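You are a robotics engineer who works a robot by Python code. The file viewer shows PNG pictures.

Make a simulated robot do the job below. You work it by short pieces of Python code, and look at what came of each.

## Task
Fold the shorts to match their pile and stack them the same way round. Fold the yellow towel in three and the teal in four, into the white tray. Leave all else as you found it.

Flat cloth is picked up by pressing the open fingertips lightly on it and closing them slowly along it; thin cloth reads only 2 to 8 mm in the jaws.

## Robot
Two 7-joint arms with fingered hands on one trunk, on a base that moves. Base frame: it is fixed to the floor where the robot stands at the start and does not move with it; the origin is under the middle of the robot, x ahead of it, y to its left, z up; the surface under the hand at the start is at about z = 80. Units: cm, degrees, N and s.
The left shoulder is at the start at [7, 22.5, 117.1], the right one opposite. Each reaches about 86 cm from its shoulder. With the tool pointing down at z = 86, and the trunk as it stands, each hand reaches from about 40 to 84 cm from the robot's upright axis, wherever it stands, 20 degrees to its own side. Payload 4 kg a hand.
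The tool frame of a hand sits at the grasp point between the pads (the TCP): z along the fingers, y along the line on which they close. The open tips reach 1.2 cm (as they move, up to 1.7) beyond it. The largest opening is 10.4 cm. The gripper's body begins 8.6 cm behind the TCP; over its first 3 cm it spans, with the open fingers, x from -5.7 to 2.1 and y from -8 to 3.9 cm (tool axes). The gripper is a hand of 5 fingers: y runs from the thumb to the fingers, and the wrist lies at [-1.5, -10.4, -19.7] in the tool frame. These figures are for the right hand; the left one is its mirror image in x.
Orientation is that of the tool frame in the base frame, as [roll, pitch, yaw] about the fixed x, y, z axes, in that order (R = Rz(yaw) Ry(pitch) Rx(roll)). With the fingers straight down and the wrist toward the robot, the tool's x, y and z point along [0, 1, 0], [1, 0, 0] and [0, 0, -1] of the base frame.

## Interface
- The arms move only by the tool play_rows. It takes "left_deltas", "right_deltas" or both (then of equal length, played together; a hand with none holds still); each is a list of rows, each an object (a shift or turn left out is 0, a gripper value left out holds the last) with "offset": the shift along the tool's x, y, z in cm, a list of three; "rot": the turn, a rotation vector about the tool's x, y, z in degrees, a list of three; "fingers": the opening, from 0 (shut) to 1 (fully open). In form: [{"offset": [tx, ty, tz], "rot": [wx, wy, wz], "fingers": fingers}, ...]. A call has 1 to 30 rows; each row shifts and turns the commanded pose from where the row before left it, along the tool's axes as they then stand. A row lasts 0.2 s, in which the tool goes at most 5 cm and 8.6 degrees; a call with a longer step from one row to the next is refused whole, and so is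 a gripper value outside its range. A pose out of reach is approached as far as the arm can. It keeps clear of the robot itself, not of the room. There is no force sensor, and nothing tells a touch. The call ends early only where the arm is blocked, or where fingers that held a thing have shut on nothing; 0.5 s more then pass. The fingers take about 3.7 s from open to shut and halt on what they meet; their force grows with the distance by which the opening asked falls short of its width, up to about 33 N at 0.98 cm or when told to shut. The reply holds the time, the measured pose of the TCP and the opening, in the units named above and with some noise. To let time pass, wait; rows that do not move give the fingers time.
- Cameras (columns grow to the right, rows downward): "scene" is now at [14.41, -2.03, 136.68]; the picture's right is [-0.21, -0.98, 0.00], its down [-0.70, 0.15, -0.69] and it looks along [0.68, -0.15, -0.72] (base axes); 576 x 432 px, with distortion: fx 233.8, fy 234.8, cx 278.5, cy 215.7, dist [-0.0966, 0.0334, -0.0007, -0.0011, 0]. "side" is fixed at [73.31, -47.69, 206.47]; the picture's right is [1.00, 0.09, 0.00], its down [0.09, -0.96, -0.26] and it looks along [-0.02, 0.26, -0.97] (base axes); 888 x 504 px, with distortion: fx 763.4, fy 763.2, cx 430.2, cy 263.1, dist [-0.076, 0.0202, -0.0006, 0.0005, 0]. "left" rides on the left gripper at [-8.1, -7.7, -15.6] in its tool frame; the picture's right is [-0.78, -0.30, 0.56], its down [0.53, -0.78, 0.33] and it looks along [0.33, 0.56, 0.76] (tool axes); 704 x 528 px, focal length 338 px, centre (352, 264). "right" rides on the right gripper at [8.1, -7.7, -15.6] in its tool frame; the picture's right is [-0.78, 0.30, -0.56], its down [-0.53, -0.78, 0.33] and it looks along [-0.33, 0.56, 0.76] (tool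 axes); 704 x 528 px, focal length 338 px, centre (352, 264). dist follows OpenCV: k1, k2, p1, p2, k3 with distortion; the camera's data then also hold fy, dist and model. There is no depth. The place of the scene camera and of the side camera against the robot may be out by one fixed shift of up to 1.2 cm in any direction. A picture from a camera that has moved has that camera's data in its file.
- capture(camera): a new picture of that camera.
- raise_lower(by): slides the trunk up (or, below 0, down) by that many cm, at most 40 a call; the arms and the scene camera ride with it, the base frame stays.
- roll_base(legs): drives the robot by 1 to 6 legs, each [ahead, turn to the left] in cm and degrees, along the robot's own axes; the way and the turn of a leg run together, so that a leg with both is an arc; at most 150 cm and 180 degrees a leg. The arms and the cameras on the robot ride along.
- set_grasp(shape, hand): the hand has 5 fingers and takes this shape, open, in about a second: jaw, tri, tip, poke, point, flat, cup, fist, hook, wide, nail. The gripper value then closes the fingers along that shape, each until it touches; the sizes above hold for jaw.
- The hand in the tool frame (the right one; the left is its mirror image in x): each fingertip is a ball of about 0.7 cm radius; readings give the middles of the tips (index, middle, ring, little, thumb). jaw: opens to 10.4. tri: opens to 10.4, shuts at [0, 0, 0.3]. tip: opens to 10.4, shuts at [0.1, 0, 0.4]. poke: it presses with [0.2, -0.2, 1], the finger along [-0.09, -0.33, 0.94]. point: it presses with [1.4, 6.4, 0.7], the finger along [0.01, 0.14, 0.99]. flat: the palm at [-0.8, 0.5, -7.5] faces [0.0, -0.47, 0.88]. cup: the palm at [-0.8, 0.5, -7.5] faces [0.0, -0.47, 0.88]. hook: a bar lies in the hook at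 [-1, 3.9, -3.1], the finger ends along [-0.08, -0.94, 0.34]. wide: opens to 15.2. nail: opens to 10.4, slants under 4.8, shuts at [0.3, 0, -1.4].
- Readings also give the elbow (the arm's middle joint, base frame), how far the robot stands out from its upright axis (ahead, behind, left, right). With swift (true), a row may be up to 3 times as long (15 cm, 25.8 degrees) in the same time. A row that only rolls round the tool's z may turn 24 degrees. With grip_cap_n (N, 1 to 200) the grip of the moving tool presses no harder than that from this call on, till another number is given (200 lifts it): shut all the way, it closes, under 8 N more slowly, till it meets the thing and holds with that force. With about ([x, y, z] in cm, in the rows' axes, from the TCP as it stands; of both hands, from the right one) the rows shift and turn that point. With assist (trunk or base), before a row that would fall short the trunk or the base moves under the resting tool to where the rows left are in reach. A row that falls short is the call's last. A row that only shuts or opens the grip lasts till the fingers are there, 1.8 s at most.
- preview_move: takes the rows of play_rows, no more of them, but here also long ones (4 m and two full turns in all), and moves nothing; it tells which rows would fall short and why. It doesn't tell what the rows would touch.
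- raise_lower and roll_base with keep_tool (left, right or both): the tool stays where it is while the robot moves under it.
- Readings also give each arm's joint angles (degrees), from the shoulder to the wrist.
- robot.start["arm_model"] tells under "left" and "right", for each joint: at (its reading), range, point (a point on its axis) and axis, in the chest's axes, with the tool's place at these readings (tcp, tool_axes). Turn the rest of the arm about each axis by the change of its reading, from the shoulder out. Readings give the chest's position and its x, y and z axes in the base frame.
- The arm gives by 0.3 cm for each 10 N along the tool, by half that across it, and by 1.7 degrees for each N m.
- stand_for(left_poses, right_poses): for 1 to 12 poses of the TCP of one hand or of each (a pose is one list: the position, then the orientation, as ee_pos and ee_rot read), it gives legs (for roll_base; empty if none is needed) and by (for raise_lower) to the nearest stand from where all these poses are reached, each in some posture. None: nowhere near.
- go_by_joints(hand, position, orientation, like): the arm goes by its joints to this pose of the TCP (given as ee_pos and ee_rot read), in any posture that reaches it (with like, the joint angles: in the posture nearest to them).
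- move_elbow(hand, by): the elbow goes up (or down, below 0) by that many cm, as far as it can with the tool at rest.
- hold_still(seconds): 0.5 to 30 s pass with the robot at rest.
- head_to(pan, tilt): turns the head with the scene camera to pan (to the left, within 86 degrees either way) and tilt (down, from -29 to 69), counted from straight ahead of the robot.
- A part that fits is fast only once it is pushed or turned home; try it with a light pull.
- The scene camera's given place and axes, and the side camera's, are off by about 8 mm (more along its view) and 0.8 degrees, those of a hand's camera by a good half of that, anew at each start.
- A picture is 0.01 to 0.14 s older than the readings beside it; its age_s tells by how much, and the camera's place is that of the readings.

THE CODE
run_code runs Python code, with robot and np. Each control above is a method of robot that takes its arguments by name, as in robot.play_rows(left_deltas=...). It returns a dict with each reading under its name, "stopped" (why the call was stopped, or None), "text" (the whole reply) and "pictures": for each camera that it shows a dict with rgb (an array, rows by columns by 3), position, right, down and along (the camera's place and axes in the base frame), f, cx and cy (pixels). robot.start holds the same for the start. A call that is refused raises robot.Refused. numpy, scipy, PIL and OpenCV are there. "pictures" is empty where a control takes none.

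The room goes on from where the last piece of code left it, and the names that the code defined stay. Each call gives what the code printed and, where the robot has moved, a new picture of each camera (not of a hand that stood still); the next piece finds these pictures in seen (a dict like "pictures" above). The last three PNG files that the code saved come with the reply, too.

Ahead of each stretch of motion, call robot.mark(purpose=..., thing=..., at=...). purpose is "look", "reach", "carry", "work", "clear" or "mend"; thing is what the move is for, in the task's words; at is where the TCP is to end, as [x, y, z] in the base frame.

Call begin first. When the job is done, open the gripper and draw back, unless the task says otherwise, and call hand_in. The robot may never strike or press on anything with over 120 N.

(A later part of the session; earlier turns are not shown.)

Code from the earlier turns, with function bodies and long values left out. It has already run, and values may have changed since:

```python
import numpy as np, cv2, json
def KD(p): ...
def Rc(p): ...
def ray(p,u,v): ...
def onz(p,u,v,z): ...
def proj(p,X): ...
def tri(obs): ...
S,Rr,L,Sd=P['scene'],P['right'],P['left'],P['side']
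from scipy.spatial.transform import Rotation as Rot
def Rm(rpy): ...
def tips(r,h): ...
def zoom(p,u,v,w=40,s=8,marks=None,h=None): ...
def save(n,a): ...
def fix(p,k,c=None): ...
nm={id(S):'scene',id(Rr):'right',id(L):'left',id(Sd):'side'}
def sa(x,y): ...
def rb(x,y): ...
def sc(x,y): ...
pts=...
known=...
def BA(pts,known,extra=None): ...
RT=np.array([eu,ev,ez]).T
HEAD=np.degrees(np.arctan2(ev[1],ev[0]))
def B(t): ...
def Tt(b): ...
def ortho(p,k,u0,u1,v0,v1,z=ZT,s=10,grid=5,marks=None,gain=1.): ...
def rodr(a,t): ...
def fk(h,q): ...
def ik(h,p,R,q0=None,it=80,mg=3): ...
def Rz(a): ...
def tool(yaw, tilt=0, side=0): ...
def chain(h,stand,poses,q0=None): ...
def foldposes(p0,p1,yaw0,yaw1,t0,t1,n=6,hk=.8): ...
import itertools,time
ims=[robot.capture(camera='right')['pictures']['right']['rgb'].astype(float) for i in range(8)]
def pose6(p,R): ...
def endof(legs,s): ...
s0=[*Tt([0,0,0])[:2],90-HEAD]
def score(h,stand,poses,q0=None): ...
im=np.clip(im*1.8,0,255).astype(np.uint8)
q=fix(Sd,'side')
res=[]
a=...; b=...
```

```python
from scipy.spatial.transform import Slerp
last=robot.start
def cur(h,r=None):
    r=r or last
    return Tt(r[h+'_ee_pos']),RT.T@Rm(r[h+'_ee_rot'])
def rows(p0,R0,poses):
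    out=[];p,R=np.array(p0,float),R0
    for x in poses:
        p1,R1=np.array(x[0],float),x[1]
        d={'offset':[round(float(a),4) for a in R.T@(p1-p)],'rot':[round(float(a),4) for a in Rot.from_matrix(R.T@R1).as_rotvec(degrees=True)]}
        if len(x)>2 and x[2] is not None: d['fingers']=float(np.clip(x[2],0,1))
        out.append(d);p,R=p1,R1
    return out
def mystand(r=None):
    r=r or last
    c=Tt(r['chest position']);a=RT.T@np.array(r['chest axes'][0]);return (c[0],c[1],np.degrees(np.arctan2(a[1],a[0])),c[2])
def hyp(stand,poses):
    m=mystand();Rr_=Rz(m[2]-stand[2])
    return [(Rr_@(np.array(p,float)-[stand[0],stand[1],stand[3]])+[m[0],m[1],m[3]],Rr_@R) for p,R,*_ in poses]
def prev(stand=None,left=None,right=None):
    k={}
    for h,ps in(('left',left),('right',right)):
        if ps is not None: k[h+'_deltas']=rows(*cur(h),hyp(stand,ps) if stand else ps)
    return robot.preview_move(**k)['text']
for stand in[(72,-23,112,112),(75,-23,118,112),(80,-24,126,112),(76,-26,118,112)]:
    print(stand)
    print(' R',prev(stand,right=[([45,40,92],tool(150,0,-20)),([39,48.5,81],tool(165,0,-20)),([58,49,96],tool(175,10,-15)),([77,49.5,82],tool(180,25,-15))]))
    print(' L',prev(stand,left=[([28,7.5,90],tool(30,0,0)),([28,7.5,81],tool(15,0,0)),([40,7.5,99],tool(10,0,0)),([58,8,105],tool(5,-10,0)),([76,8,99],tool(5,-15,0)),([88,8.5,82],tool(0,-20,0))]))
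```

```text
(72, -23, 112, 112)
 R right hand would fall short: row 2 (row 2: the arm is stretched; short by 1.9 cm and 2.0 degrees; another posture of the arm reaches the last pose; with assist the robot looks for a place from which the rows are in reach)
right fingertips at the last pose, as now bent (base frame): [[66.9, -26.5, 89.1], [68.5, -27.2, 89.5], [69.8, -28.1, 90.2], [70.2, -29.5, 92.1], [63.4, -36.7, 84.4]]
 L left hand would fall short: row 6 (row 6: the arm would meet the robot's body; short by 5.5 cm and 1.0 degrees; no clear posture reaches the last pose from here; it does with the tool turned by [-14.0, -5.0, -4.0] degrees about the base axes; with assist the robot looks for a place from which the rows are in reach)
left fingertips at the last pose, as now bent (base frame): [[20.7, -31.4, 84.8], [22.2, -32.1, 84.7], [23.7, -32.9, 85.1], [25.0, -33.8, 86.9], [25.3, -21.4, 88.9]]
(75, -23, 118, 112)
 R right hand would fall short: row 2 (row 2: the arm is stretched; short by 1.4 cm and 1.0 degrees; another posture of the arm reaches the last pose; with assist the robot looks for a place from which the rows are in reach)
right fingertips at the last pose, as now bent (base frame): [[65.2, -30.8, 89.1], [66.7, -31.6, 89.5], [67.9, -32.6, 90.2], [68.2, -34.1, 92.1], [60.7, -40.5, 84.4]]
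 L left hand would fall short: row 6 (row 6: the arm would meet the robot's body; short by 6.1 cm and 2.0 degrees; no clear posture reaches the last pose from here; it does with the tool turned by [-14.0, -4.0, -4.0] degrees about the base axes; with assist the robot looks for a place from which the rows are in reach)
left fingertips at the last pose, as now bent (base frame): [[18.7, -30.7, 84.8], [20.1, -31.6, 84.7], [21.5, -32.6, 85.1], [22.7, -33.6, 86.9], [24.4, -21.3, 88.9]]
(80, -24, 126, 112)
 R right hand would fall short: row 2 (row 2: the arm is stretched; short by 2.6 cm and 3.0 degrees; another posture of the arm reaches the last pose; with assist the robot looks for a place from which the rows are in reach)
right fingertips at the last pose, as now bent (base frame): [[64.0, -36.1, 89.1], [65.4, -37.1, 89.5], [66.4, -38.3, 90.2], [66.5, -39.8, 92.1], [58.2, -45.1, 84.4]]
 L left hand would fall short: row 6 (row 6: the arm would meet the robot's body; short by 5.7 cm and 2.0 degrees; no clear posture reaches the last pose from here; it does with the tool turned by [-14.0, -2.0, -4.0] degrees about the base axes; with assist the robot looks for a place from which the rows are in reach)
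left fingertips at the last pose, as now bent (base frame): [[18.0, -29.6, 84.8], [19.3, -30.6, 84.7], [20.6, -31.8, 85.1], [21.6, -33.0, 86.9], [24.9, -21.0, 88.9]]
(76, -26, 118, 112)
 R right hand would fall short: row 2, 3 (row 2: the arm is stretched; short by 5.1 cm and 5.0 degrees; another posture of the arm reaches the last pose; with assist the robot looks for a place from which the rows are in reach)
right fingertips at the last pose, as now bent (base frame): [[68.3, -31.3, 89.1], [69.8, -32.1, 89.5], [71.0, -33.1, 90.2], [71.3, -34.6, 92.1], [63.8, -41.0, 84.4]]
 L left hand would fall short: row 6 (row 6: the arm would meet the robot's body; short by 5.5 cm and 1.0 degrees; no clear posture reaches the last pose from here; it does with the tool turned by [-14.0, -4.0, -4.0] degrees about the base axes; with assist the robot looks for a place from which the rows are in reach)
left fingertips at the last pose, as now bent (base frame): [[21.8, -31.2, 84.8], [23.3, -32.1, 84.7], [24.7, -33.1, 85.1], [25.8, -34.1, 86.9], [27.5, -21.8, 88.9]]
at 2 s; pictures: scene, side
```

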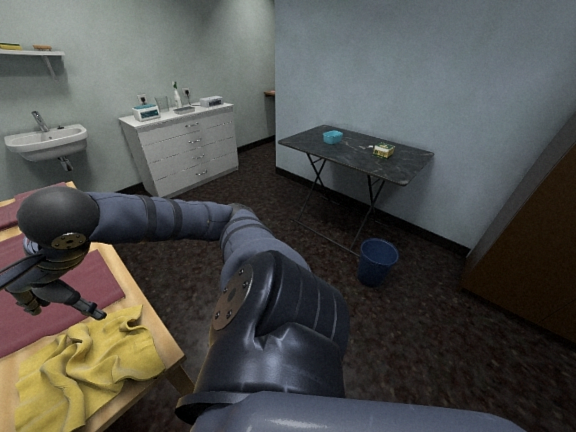

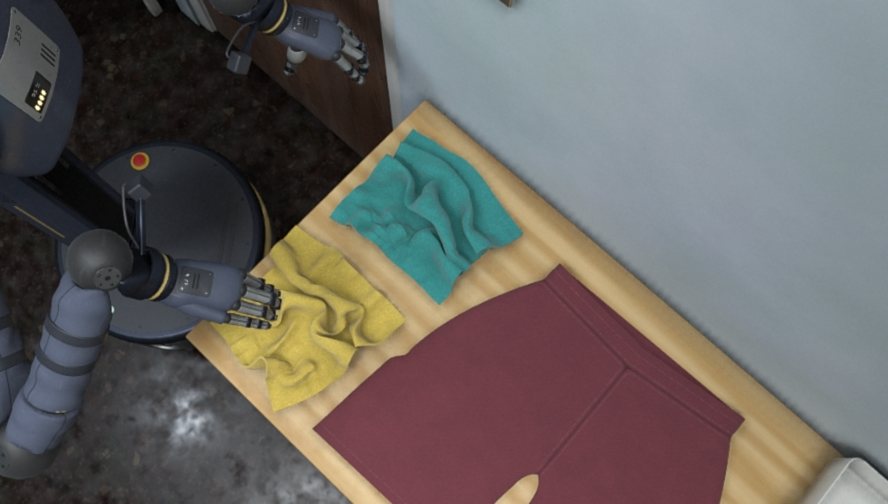

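```python
def short(t): return ' | '.join(l[:150] for l in t.split('\n') if 'fingertips' not in l)
for (u,v,z) in[(74,-25,112),(78,-26,112),(74,-27,112),(78,-24,117)]:
  for hd in(125,135):
    stand=(u,v,hd,z);print(stand)
    print(' R',short(prev(stand,right=[([45,40,92],tool(150,0,-20)),([39,48.5,81],tool(165,0,-15)),([58,49,96],tool(175,10,-15))])))
    print(' L',short(prev(stand,left=[([28,7.5,90],tool(30,0,0)),([28,7.5,81],tool(15,0,0)),([40,7.5,99],tool(10,0,0)),([58,8,105],tool(5,-10,0))])))
  for hd in(95,103):
    stand=(u,v,hd,z);print(stand)
    print(' R',short(prev(stand,right=[([58,40,96],tool(160,10,-15)),([62,49,96],tool(170,15,-25)),([77,49.5,82],tool(175,25,-20))])))
    print(' L',short(prev(stand,left=[([58,8,105],tool(5,-10,0)),([76,8,99],tool(5,-15,0)),([88,8.5,82],tool(0,-25,0))])))
```

```text
(74, -25, 125, 112)
 R every row is in reach
 L every row is in reach
(74, -25, 135, 112)
 R every row is in reach
 L every row is in reach
(74, -25, 95, 112)
 R every row is in reach
 L every row is in reach
(74, -25, 103, 112)
 R every row is in reach
 L every row is in reach
(78, -26, 125, 112)
 R right hand would fall short: row 2 (row 2: the arm is stretched; short by 3.8 cm and 4.0 degrees; another posture of the arm reaches the last pose; wi
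 L every row is in reach
(78, -26, 135, 112)
 R every row is in reach
 L every row is in reach
(78, -26, 95, 112)
 R every row is in reach
 L every row is in reach
(78, -26, 103, 112)
 R every row is in reach
 L every row is in reach
(74, -27, 125, 112)
 R right hand would fall short: row 2 (row 2: the arm is stretched; short by 1.8 cm and 2.0 degrees; another posture of the arm reaches the last pose; wi
 L every row is in reach
(74, -27, 135, 112)
 R every row is in reach
 L every row is in reach
(74, -27, 95, 112)
 R every row is in reach
 L every row is in reach
(74, -27, 103, 112)
 R every row is in reach
 L every row is in reach
(78, -24, 125, 117)
 R right hand would fall short: row 2 (row 2: the arm is stretched; short by 3.2 cm and 3.0 degrees; another posture of the arm reaches the last pose; wi
 L every row is in reach
(78, -24, 135, 117)
 R every row is in reach
 L every row is in reach
(78, -24, 95, 117)
 R every row is in reach
 L every row is in reach
(78, -24, 103, 117)
 R every row is in reach
 L every row is in reach
at 2 s; pictures: scene, side
```

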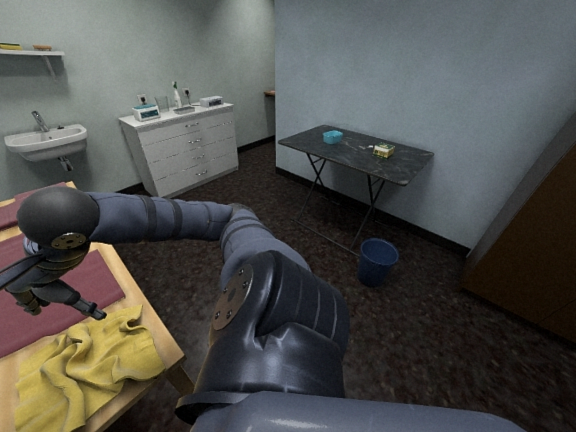

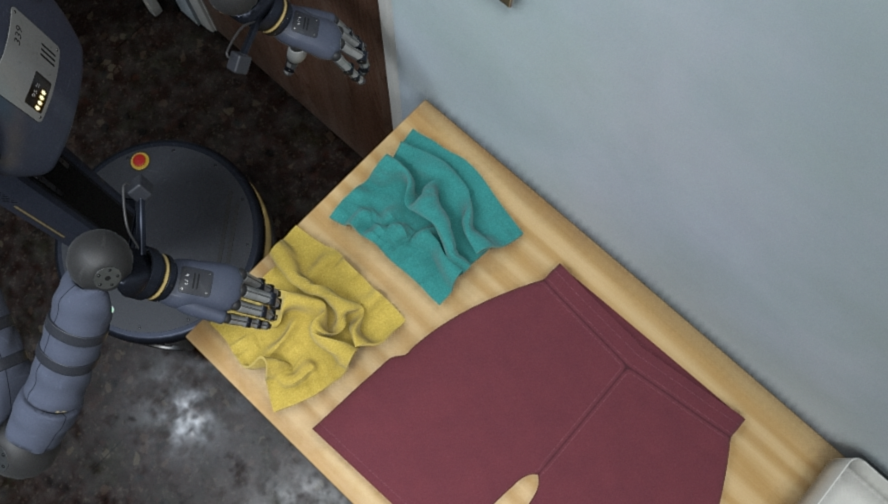

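```python
s0=mystand()[:3]
legs=[[0,-65-s0[2]],[28.3,0],[40*np.radians(65),65],[62.4,0],[10*np.radians(70),70]]
print(endof(legs,s0))
robot.mark(purpose="reach",thing="shorts",at=[float(x) for x in B([60,15,95])])
last=robot.roll_base(legs=[[float(a),float(b)] for a,b in legs])
print(last['stopped'],mystand())
last=robot.head_to(pan=5,tilt=50)
print(last['text'])
```

```text
[ 76.97246459 -35.69506165  70.        ]
stopped in leg 1: the robot was blocked (the scanner: something stands in an arm's way); the commanded pose is now the measured one (np.float64(-43.03686990297563), np.float64(6.468919687052827), np.float64(31.49234818287464), np.float64(117.05))
time: 7.0
left_ee_pos: [51.37, 6.25, 95.09]
left_ee_rot: [-180.0, 0.0, 84.1]
left_opening: 10.37
left_shape: jaw
left_fingertips: [[-0.58, 5.81, 0.26], [1.1, 5.91, 0.41], [2.8, 6.01, 0.01], [4.3, 5.69, -1.95], [0.06, -5.98, 0.21]]
left_joint angles: [48.9, 29.8, -46.8, 122.3, 30.2, -105.8, 56.3]
left_elbow: [33.7, 34.4, 98.8]
right_ee_pos: [40.58, -31.77, 102.51]
right_ee_rot: [180.0, 0.0, 84.1]
right_opening: 10.37
right_shape: jaw
right_fingertips: [[0.55, 5.81, 0.21], [-1.07, 5.9, 0.41], [-2.78, 5.86, 0.08], [-4.29, 5.71, -1.89], [-0.06, -5.92, 0.18]]
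right_joint angles: [38.9, 59.5, -17.4, 136.6, 58.4, -102.3, 48.4]
right_elbow: [14.1, -52.3, 104.8]
trunk travel left (down, up): [-66.6, 27.4]
robot x, y, heading: [-0.01, 0.32, -5.7]
stands out: [58.0, 27.0, 45.0, 59.0]
chest position: [0.02, -0.01, 117.05]
chest axes: [[0.9948, -0.1022, -0.0001], [0.1022, 0.9948, 0.0001], [0.0001, -0.0001, 1.0]]
head pan, tilt: [5.0, 50.0]
at 7 s; pictures: scene, right, left, side
```

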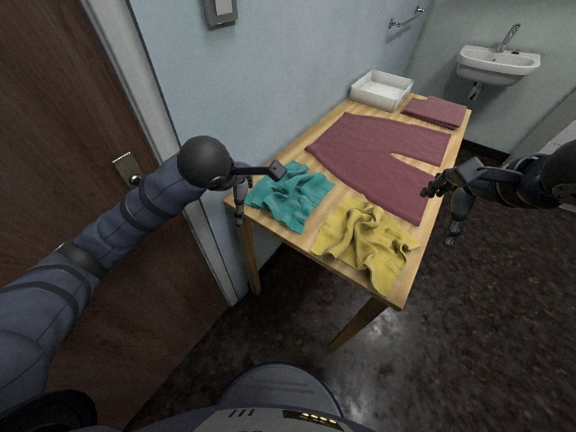

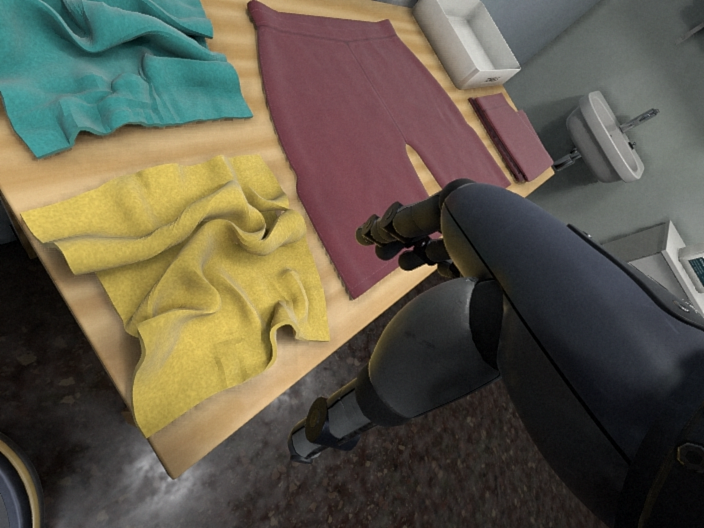

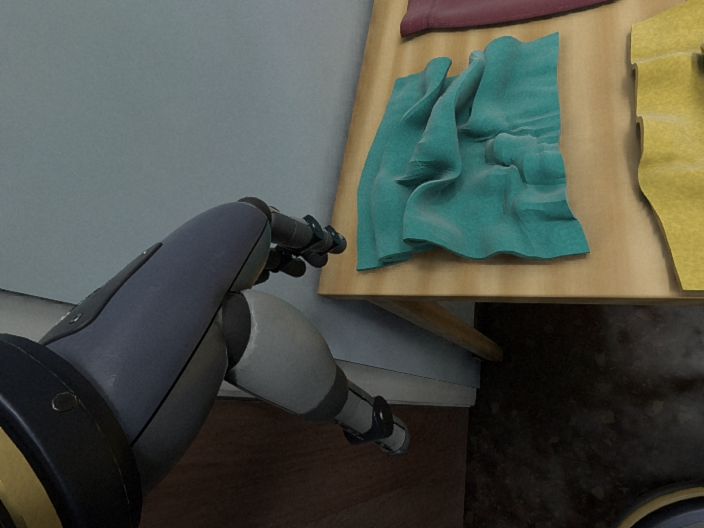

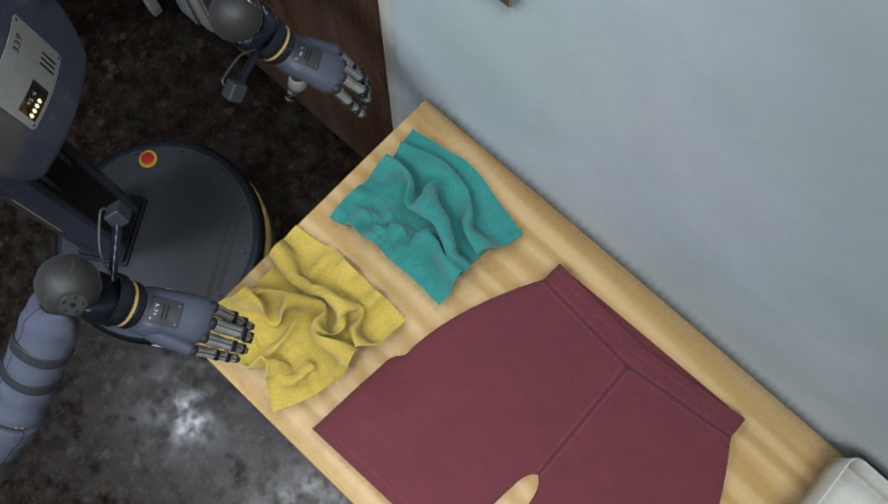

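```python
S3=seen['scene'];R3=seen['right'];L3=seen['left'];Sd3=seen['side']
for p,k in((S3,'scene'),(R3,'right'),(L3,'left'),(Sd3,'side')): nm[id(p)]=k
def onv(p,u,v,vv):
    o,d=ray(p,u,v);o=Tt(o);d=d@RT;return o+d*(vv-o[1])/d[1]
print(onv(fix(S3,'scene'),124,166,61),onv(fix(S,'scene'),70,208,61),onv(fix(S3,'scene'),62,246,57))
print('elbow',Tt(last['left_elbow']),'hand',cur('left')[0])
q=dict(S3);q['rgb']=np.clip(S3['rgb']*2.2,0,255).astype(np.uint8)
q2=dict(S);q2['rgb']=np.clip(S['rgb']*2.2,0,255).astype(np.uint8)
save('a.png',np.hstack([zoom(q,110,215,100,4),zoom(q2,90,250,100,4)]))
```

```text
[-19.98080451  61.         106.5397024 ] [-19.9104427   61.         106.96424889] [-37.17037075  57.         102.14730365]
elbow [-37.14100842  54.25625396  98.8       ] hand [-6.01576403 42.59990112 95.09      ]
at 7 s; pictures: a.png
```

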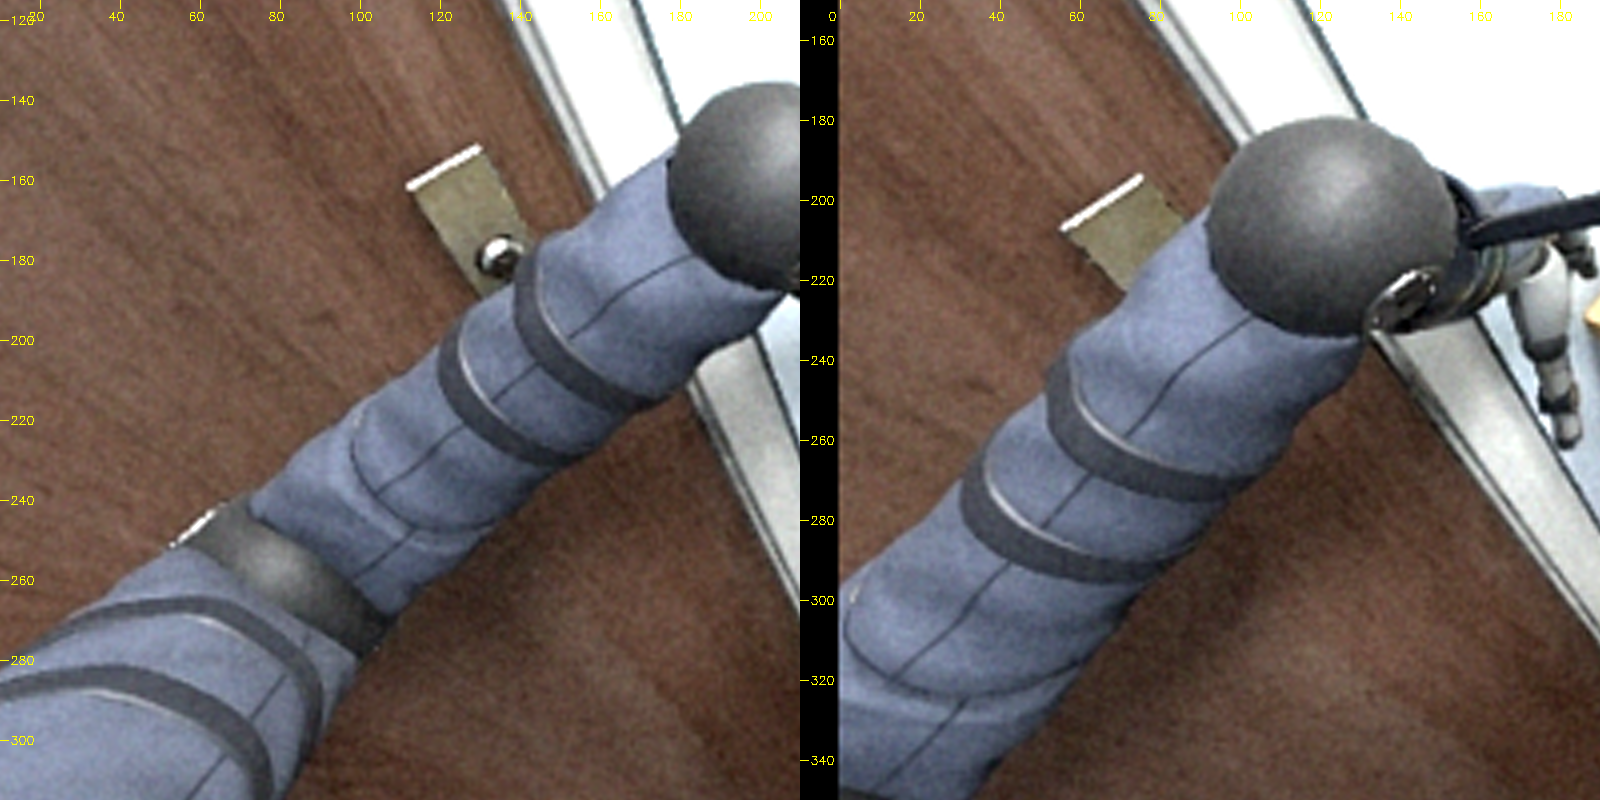

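```python
s0=mystand()[:3]
legs=[[-15.7,-15],[10.7,-45-(s0[2]-15)],[35.8,0],[39.3,45],[54.4,0],[12.2,70]]
print(endof(legs,s0))
robot.mark(purpose="reach",thing="shorts",at=[float(x) for x in B([60,15,95])])
last=robot.roll_base(legs=[[float(a),float(b)] for a,b in legs])
print(last['stopped'],np.round(mystand(),1))
print(last['text'])
```

```text
[ 77.02032997 -35.80553244  70.        ]
None [ 75.8 -34.8  69.5 117. ]
time: 20.9
left_ee_pos: [106.08, -68.29, 95.12]
left_ee_rot: [-180.0, 0.0, 122.1]
left_opening: 10.37
left_shape: jaw
left_fingertips: [[-0.58, 5.81, 0.26], [1.1, 5.91, 0.41], [2.8, 6.01, 0.01], [4.3, 5.69, -1.95], [0.06, -5.98, 0.21]]
left_joint angles: [48.9, 29.8, -46.7, 122.2, 30.2, -105.8, 56.2]
left_elbow: [74.9, -57.0, 98.8]
right_ee_pos: [120.94, -104.91, 102.51]
right_ee_rot: [180.0, 0.0, 122.1]
right_opening: 10.37
right_shape: jaw
right_fingertips: [[0.55, 5.81, 0.21], [-1.07, 5.9, 0.41], [-2.78, 5.86, 0.08], [-4.29, 5.71, -1.89], [-0.06, -5.92, 0.18]]
right_joint angles: [39.0, 59.5, -17.5, 136.6, 58.4, -102.3, 48.4]
right_elbow: [112.7, -137.4, 104.8]
trunk travel left (down, up): [-66.6, 27.4]
robot x, y, heading: [69.2, -104.79, 32.2]
stands out: [58.0, 27.0, 45.0, 59.0]
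chest position: [69.43, -104.87, 117.05]
chest axes: [[0.847, 0.5317, 0.0001], [-0.5317, 0.847, 0.0003], [0.0, -0.0003, 1.0]]
head pan, tilt: [5.0, 50.0]
at 21 s; pictures: scene, right, left, side
```

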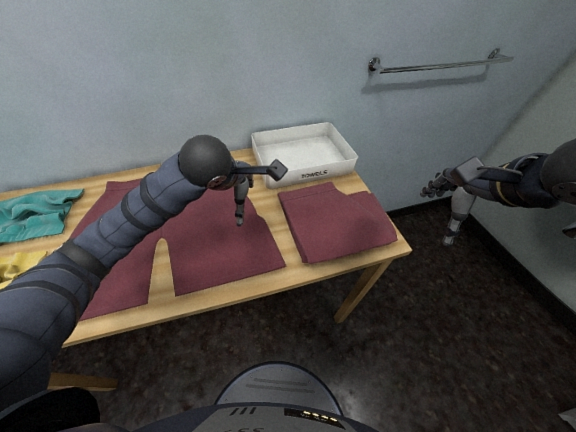

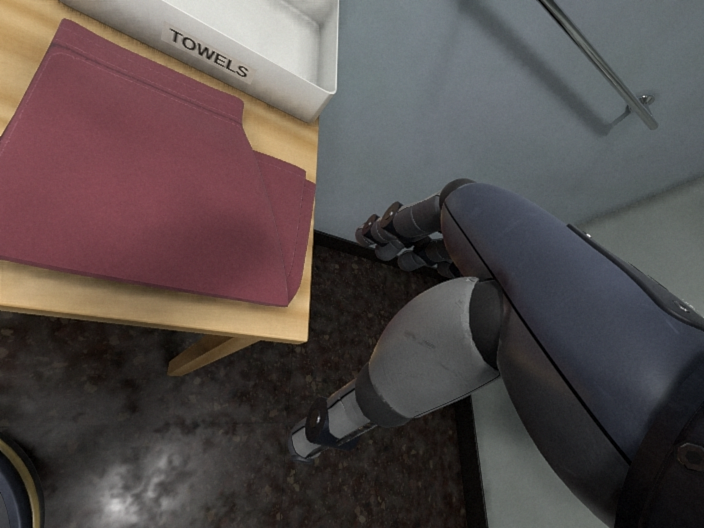

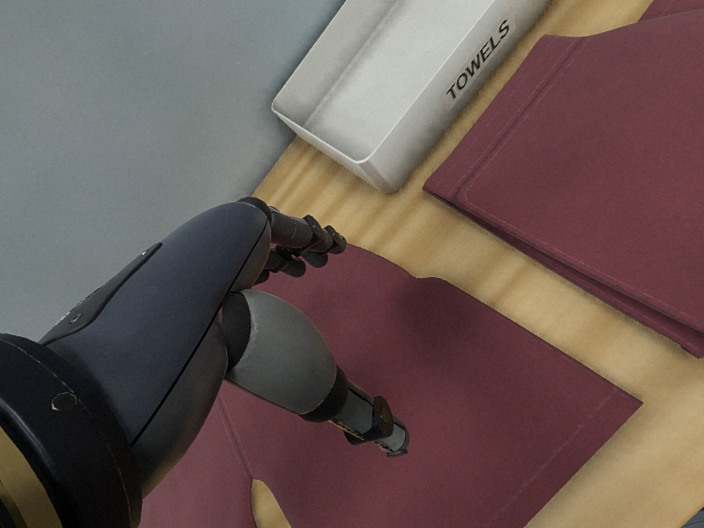

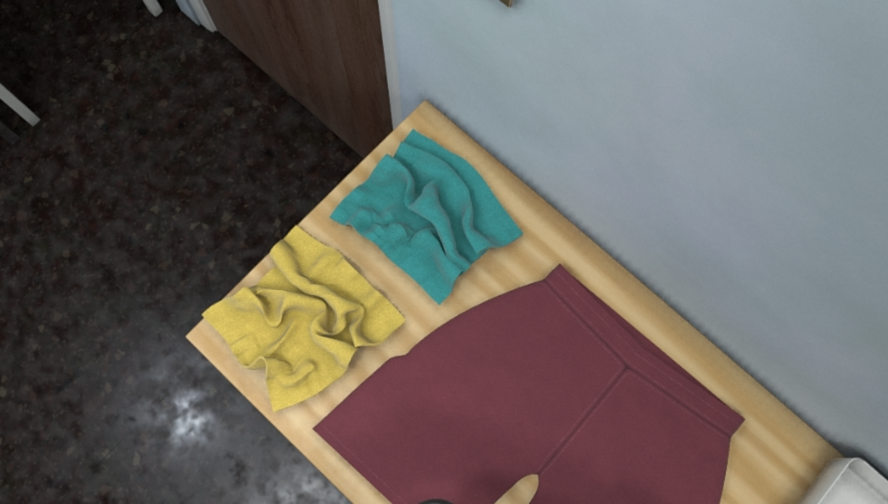

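```python
S4=seen['scene'];R4=seen['right'];L4=seen['left'];Sd4=seen['side']
for p,k in((S4,'scene'),(R4,'right'),(L4,'left'),(Sd4,'side')): nm[id(p)]=k
def gain(p,g,o=0): q=dict(p);q['rgb']=np.clip((p['rgb'].astype(float)-o)*g,0,255).astype(np.uint8);return q
save('a.png',zoom(gain(R4,1.5),180,180,180,4))
save('b.png',zoom(gain(L4,1.8),490,230,230,3))
save('c.png',zoom(gain(S4,1.4),295,215,130,6,h=100))
```

```text
at 21 s; pictures: a.png, b.png, c.png
```

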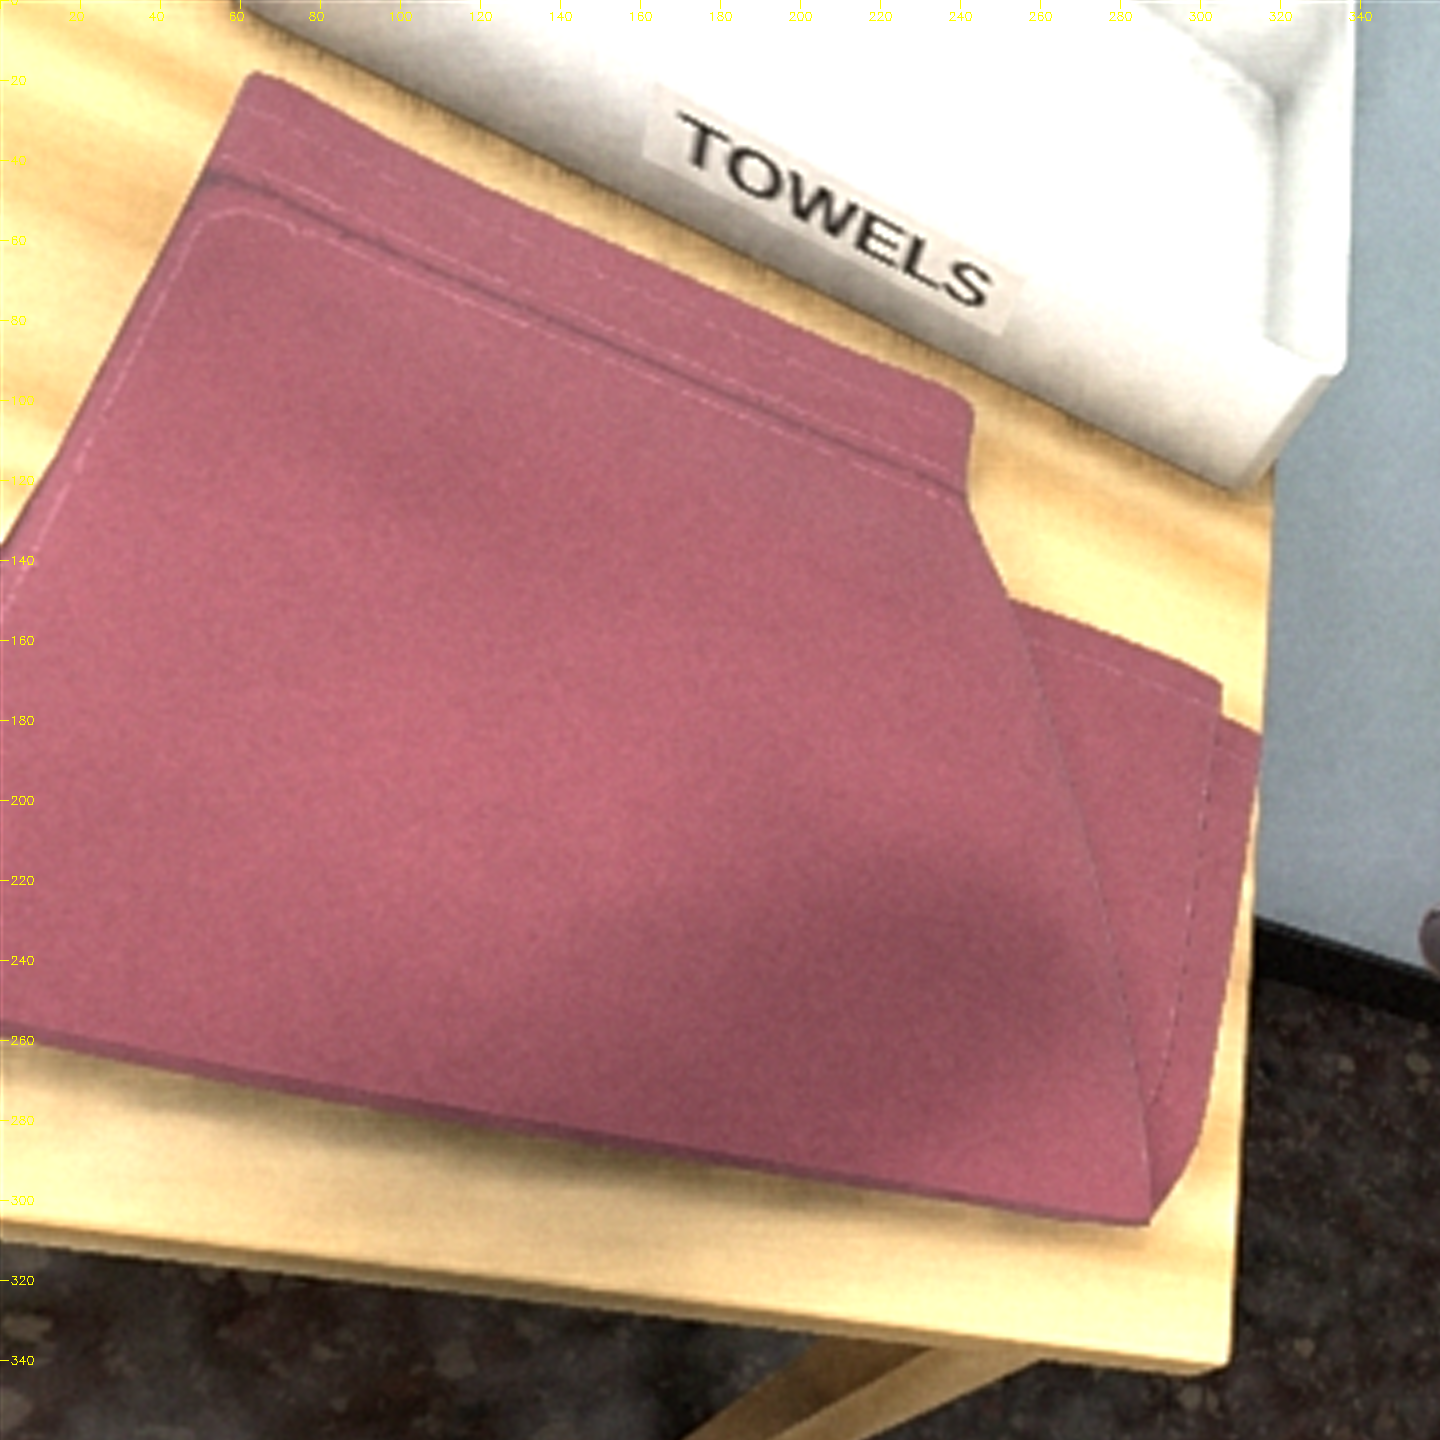

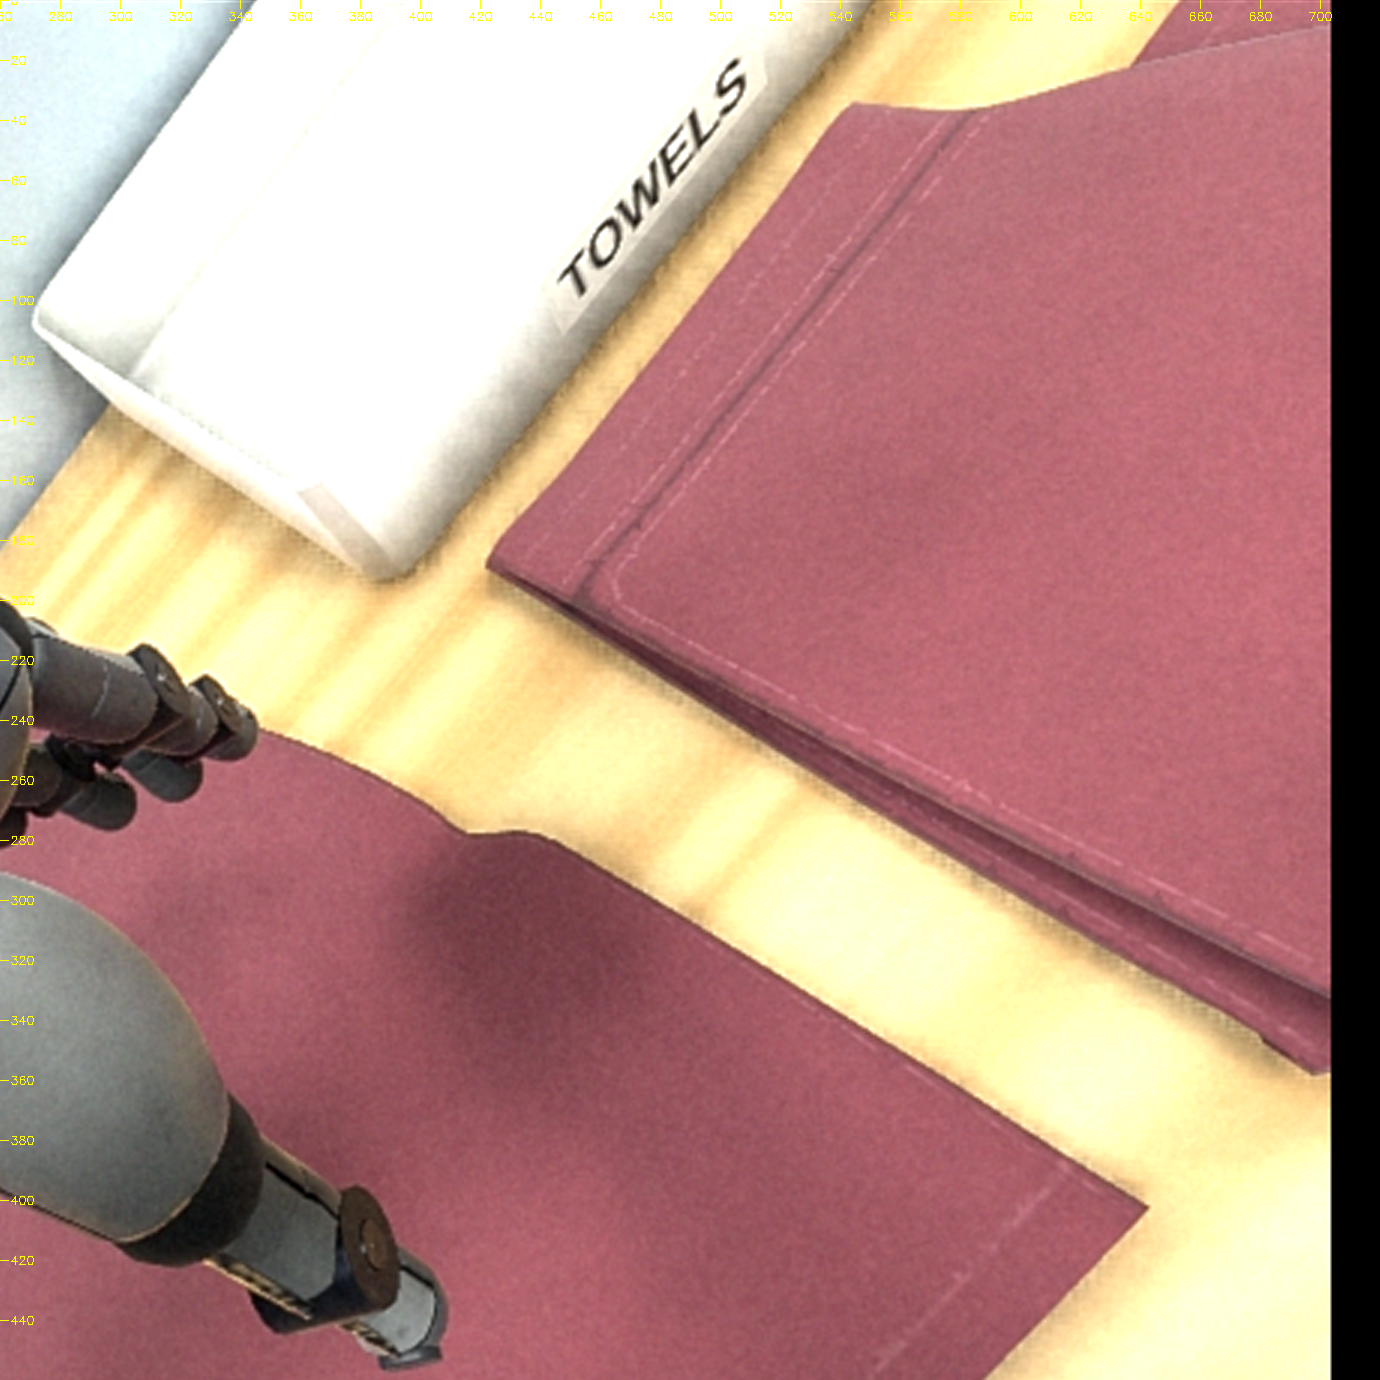

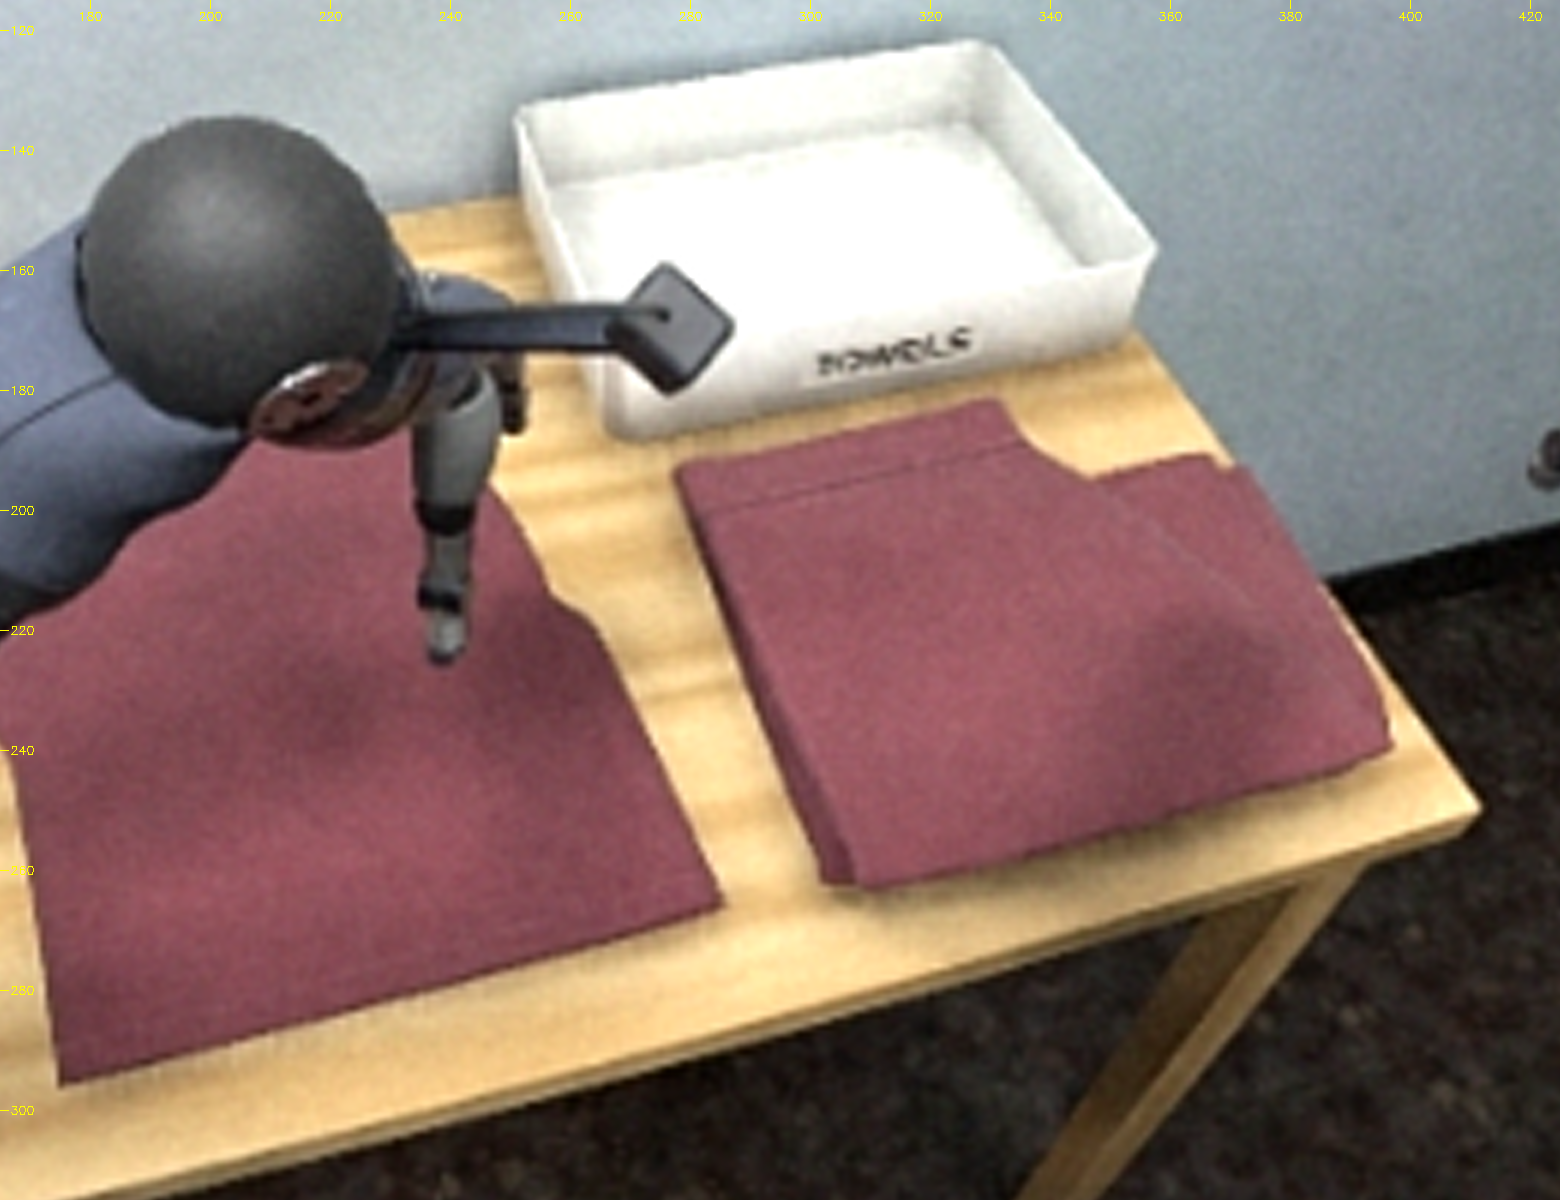

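```python
pts.pop('p1');pts.pop('p2');pts.pop('ta');pts.pop('tc');pts.pop('td')
pts.update({'tr':[(R4,307.3,341),(S4,411.7,249)],
'pwr':[(R4,242,100),(L4,545,34),(S4,331,181.5)],
'pwl':[(R4,63,18),(L4,423,186),(S4,277.5,192.7)],
'pnr':[(R4,287,305),(S4,396.5,239)],
'ph':[(R4,305.3,171),(S4,366,190.7)],
'hr':[(L4,642.5,402.5),(S4,285.3,265.8)],
'no':[(L4,416,277.7),(S4,257,214.5)],
'ta':[(L4,271,105),(S4,251.3,133.5),sa(642,210),rb(933,71),sc(1700,918)],
'tc':[(R4,335,92),(S4,357.7,156.5),sa(924,157),rb(1101,231)],
'td':[(S4,328,121.7),sa(738,127),rb(1025,95)]})
pts['y2']=pts['y2'][1:]
save('a.png',np.vstack([np.hstack([zoom(L4,255,485,25,12),zoom(S4,163,240,25,12)]),np.hstack([zoom(S4,85,190,25,12),zoom(S4,105,185,25,12)])]))
X=BA(pts,known,lambda X:[(X['tw'][2]-X['tf'][2])/.1,(X['tr'][2]-X['tf'][2])/.1,(X['ta'][2]-X['tc'][2])/.2,(X['ta'][2]-X['td'][2])/.2,(X['cr'][2]-X['tf'][2]-.4)/.3,(X['hr'][2]-X['tf'][2]-.3)/.3])
for n in X: print(n,Tt(X[n]).round(1))
```

```text
scene [ 0.69  0.37  0.3   0.89 -0.11 -0.32]
side [-0.18 -0.4  -0.44  0.49 -0.09  0.25]
left [-0.02  0.21 -0.14 -0.09 -0.1   0.28]
right [ 0.04  0.48  1.08  0.31 -0.52 -0.17]
tw [66.39 15.98 79.75] [[-0.3, -0.0], [0.0, 0.0], [0.3, -0.1]]
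tf [ 30.31 -31.3   79.75] [[0.0, -0.1], [-0.2, -0.1]]
t1 [64.88  9.65 80.5 ] [[0.1, -0.5], [0.2, -0.2], [0.3, 0.4]]
t2 [52.11 -8.25 80.48] [[-0.2, 0.1], [0.3, -0.3], [0.1, -0.1], [0.1, 0.1]]
t3 [ 72.56 -21.89  80.42] [[0.1, 0.3], [-0.1, 0.5], [-0.1, -0.7]]
t4 [85.67 -8.24 80.83] [[-0.1, -0.2], [-0.1, 0.9], [-0.4, -0.2]]
y1 [ 46.55 -10.3   80.46] [[-0.1, -0.2], [0.1, -0.1], [-0.0, 0.3]]
y2 [ 66.89 -25.07  80.66] [[0.0, -0.0], [0.0, 0.0]]
y3 [ 47.27 -42.37  79.93] [[-0.2, -0.1], [-0.2, 0.2]]
w2 [124.34 -36.26  80.78] [[-0.4, -0.2], [-0.0, -0.1], [0.3, 0.5]]
cr [ 90.83 -48.13  79.97] [[0.6, -0.3], [-0.3, 0.1], [-0.5, -0.8]]
tr [ 130.34 -107.65   79.75] [[0.0, -0.6], [0.2, 0.6]]
pwr [138.1 -76.5  82.5] [[-0.2, 0.4], [-0.1, -0.2], [-0.2, -0.1]]
pwl [123.44 -65.09  82.  ] [[-0.0, 0.0], [0.0, -0.3], [-0.2, 0.2]]
pnr [ 129.25 -102.62   81.89] [[-0.1, -0.4], [0.2, 0.2]]
ph [142.26 -87.67  81.64] [[-0.1, 0.2], [-0.0, -0.2]]
hr [104.88 -81.8   80.24] [[-0.2, -0.0], [0.3, 0.4]]
no [113.69 -64.69  80.32] [[-0.1, 0.0], [0.1, 0.0]]
ta [138.69 -41.44  87.2 ] [[-0.3, 0.1], [0.3, 0.1], [0.9, 0.5], [0.4, 0.6], [0.5, -1.2]]
tc [149.79 -79.8   87.21] [[-0.3, 0.2], [0.1, 0.1], [-0.1, -0.1], [0.2, -0.8]]
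td [164.28 -60.19  87.15] [[-0.1, -0.1], [-1.2, -0.0], [1.1, 1.0]]
tw [ 0.  59.4 79.7]
tf [ 0.  -0.  79.7]
t1 [ 2.7 53.5 80.5]
t2 [ 3.4 31.5 80.5]
t3 [27.9 33.1 80.4]
t4 [30.  51.9 80.8]
y1 [ 0.2 26.5 80.5]
y2 [25.3 27.1 80.7]
y3 [20.2  1.5 79.9]
w2 [77.8 53.1 80.8]
cr [58.3 23.3 80. ]
tr [125.9  -0.   79.8]
pwr [113.1  29.4  82.5]
pwl [94.6 29.6 82. ]
pnr [121.9   3.3  81.9]
ph [123.2  23.1  81.6]
hr [89.9  5.1 80.2]
no [86.6 24.  80.3]
ta [92.3 57.7 87.2]
tc [124.4  33.9  87.2]
td [124.   58.3  87.2]
at 21 s; pictures: a.png
```

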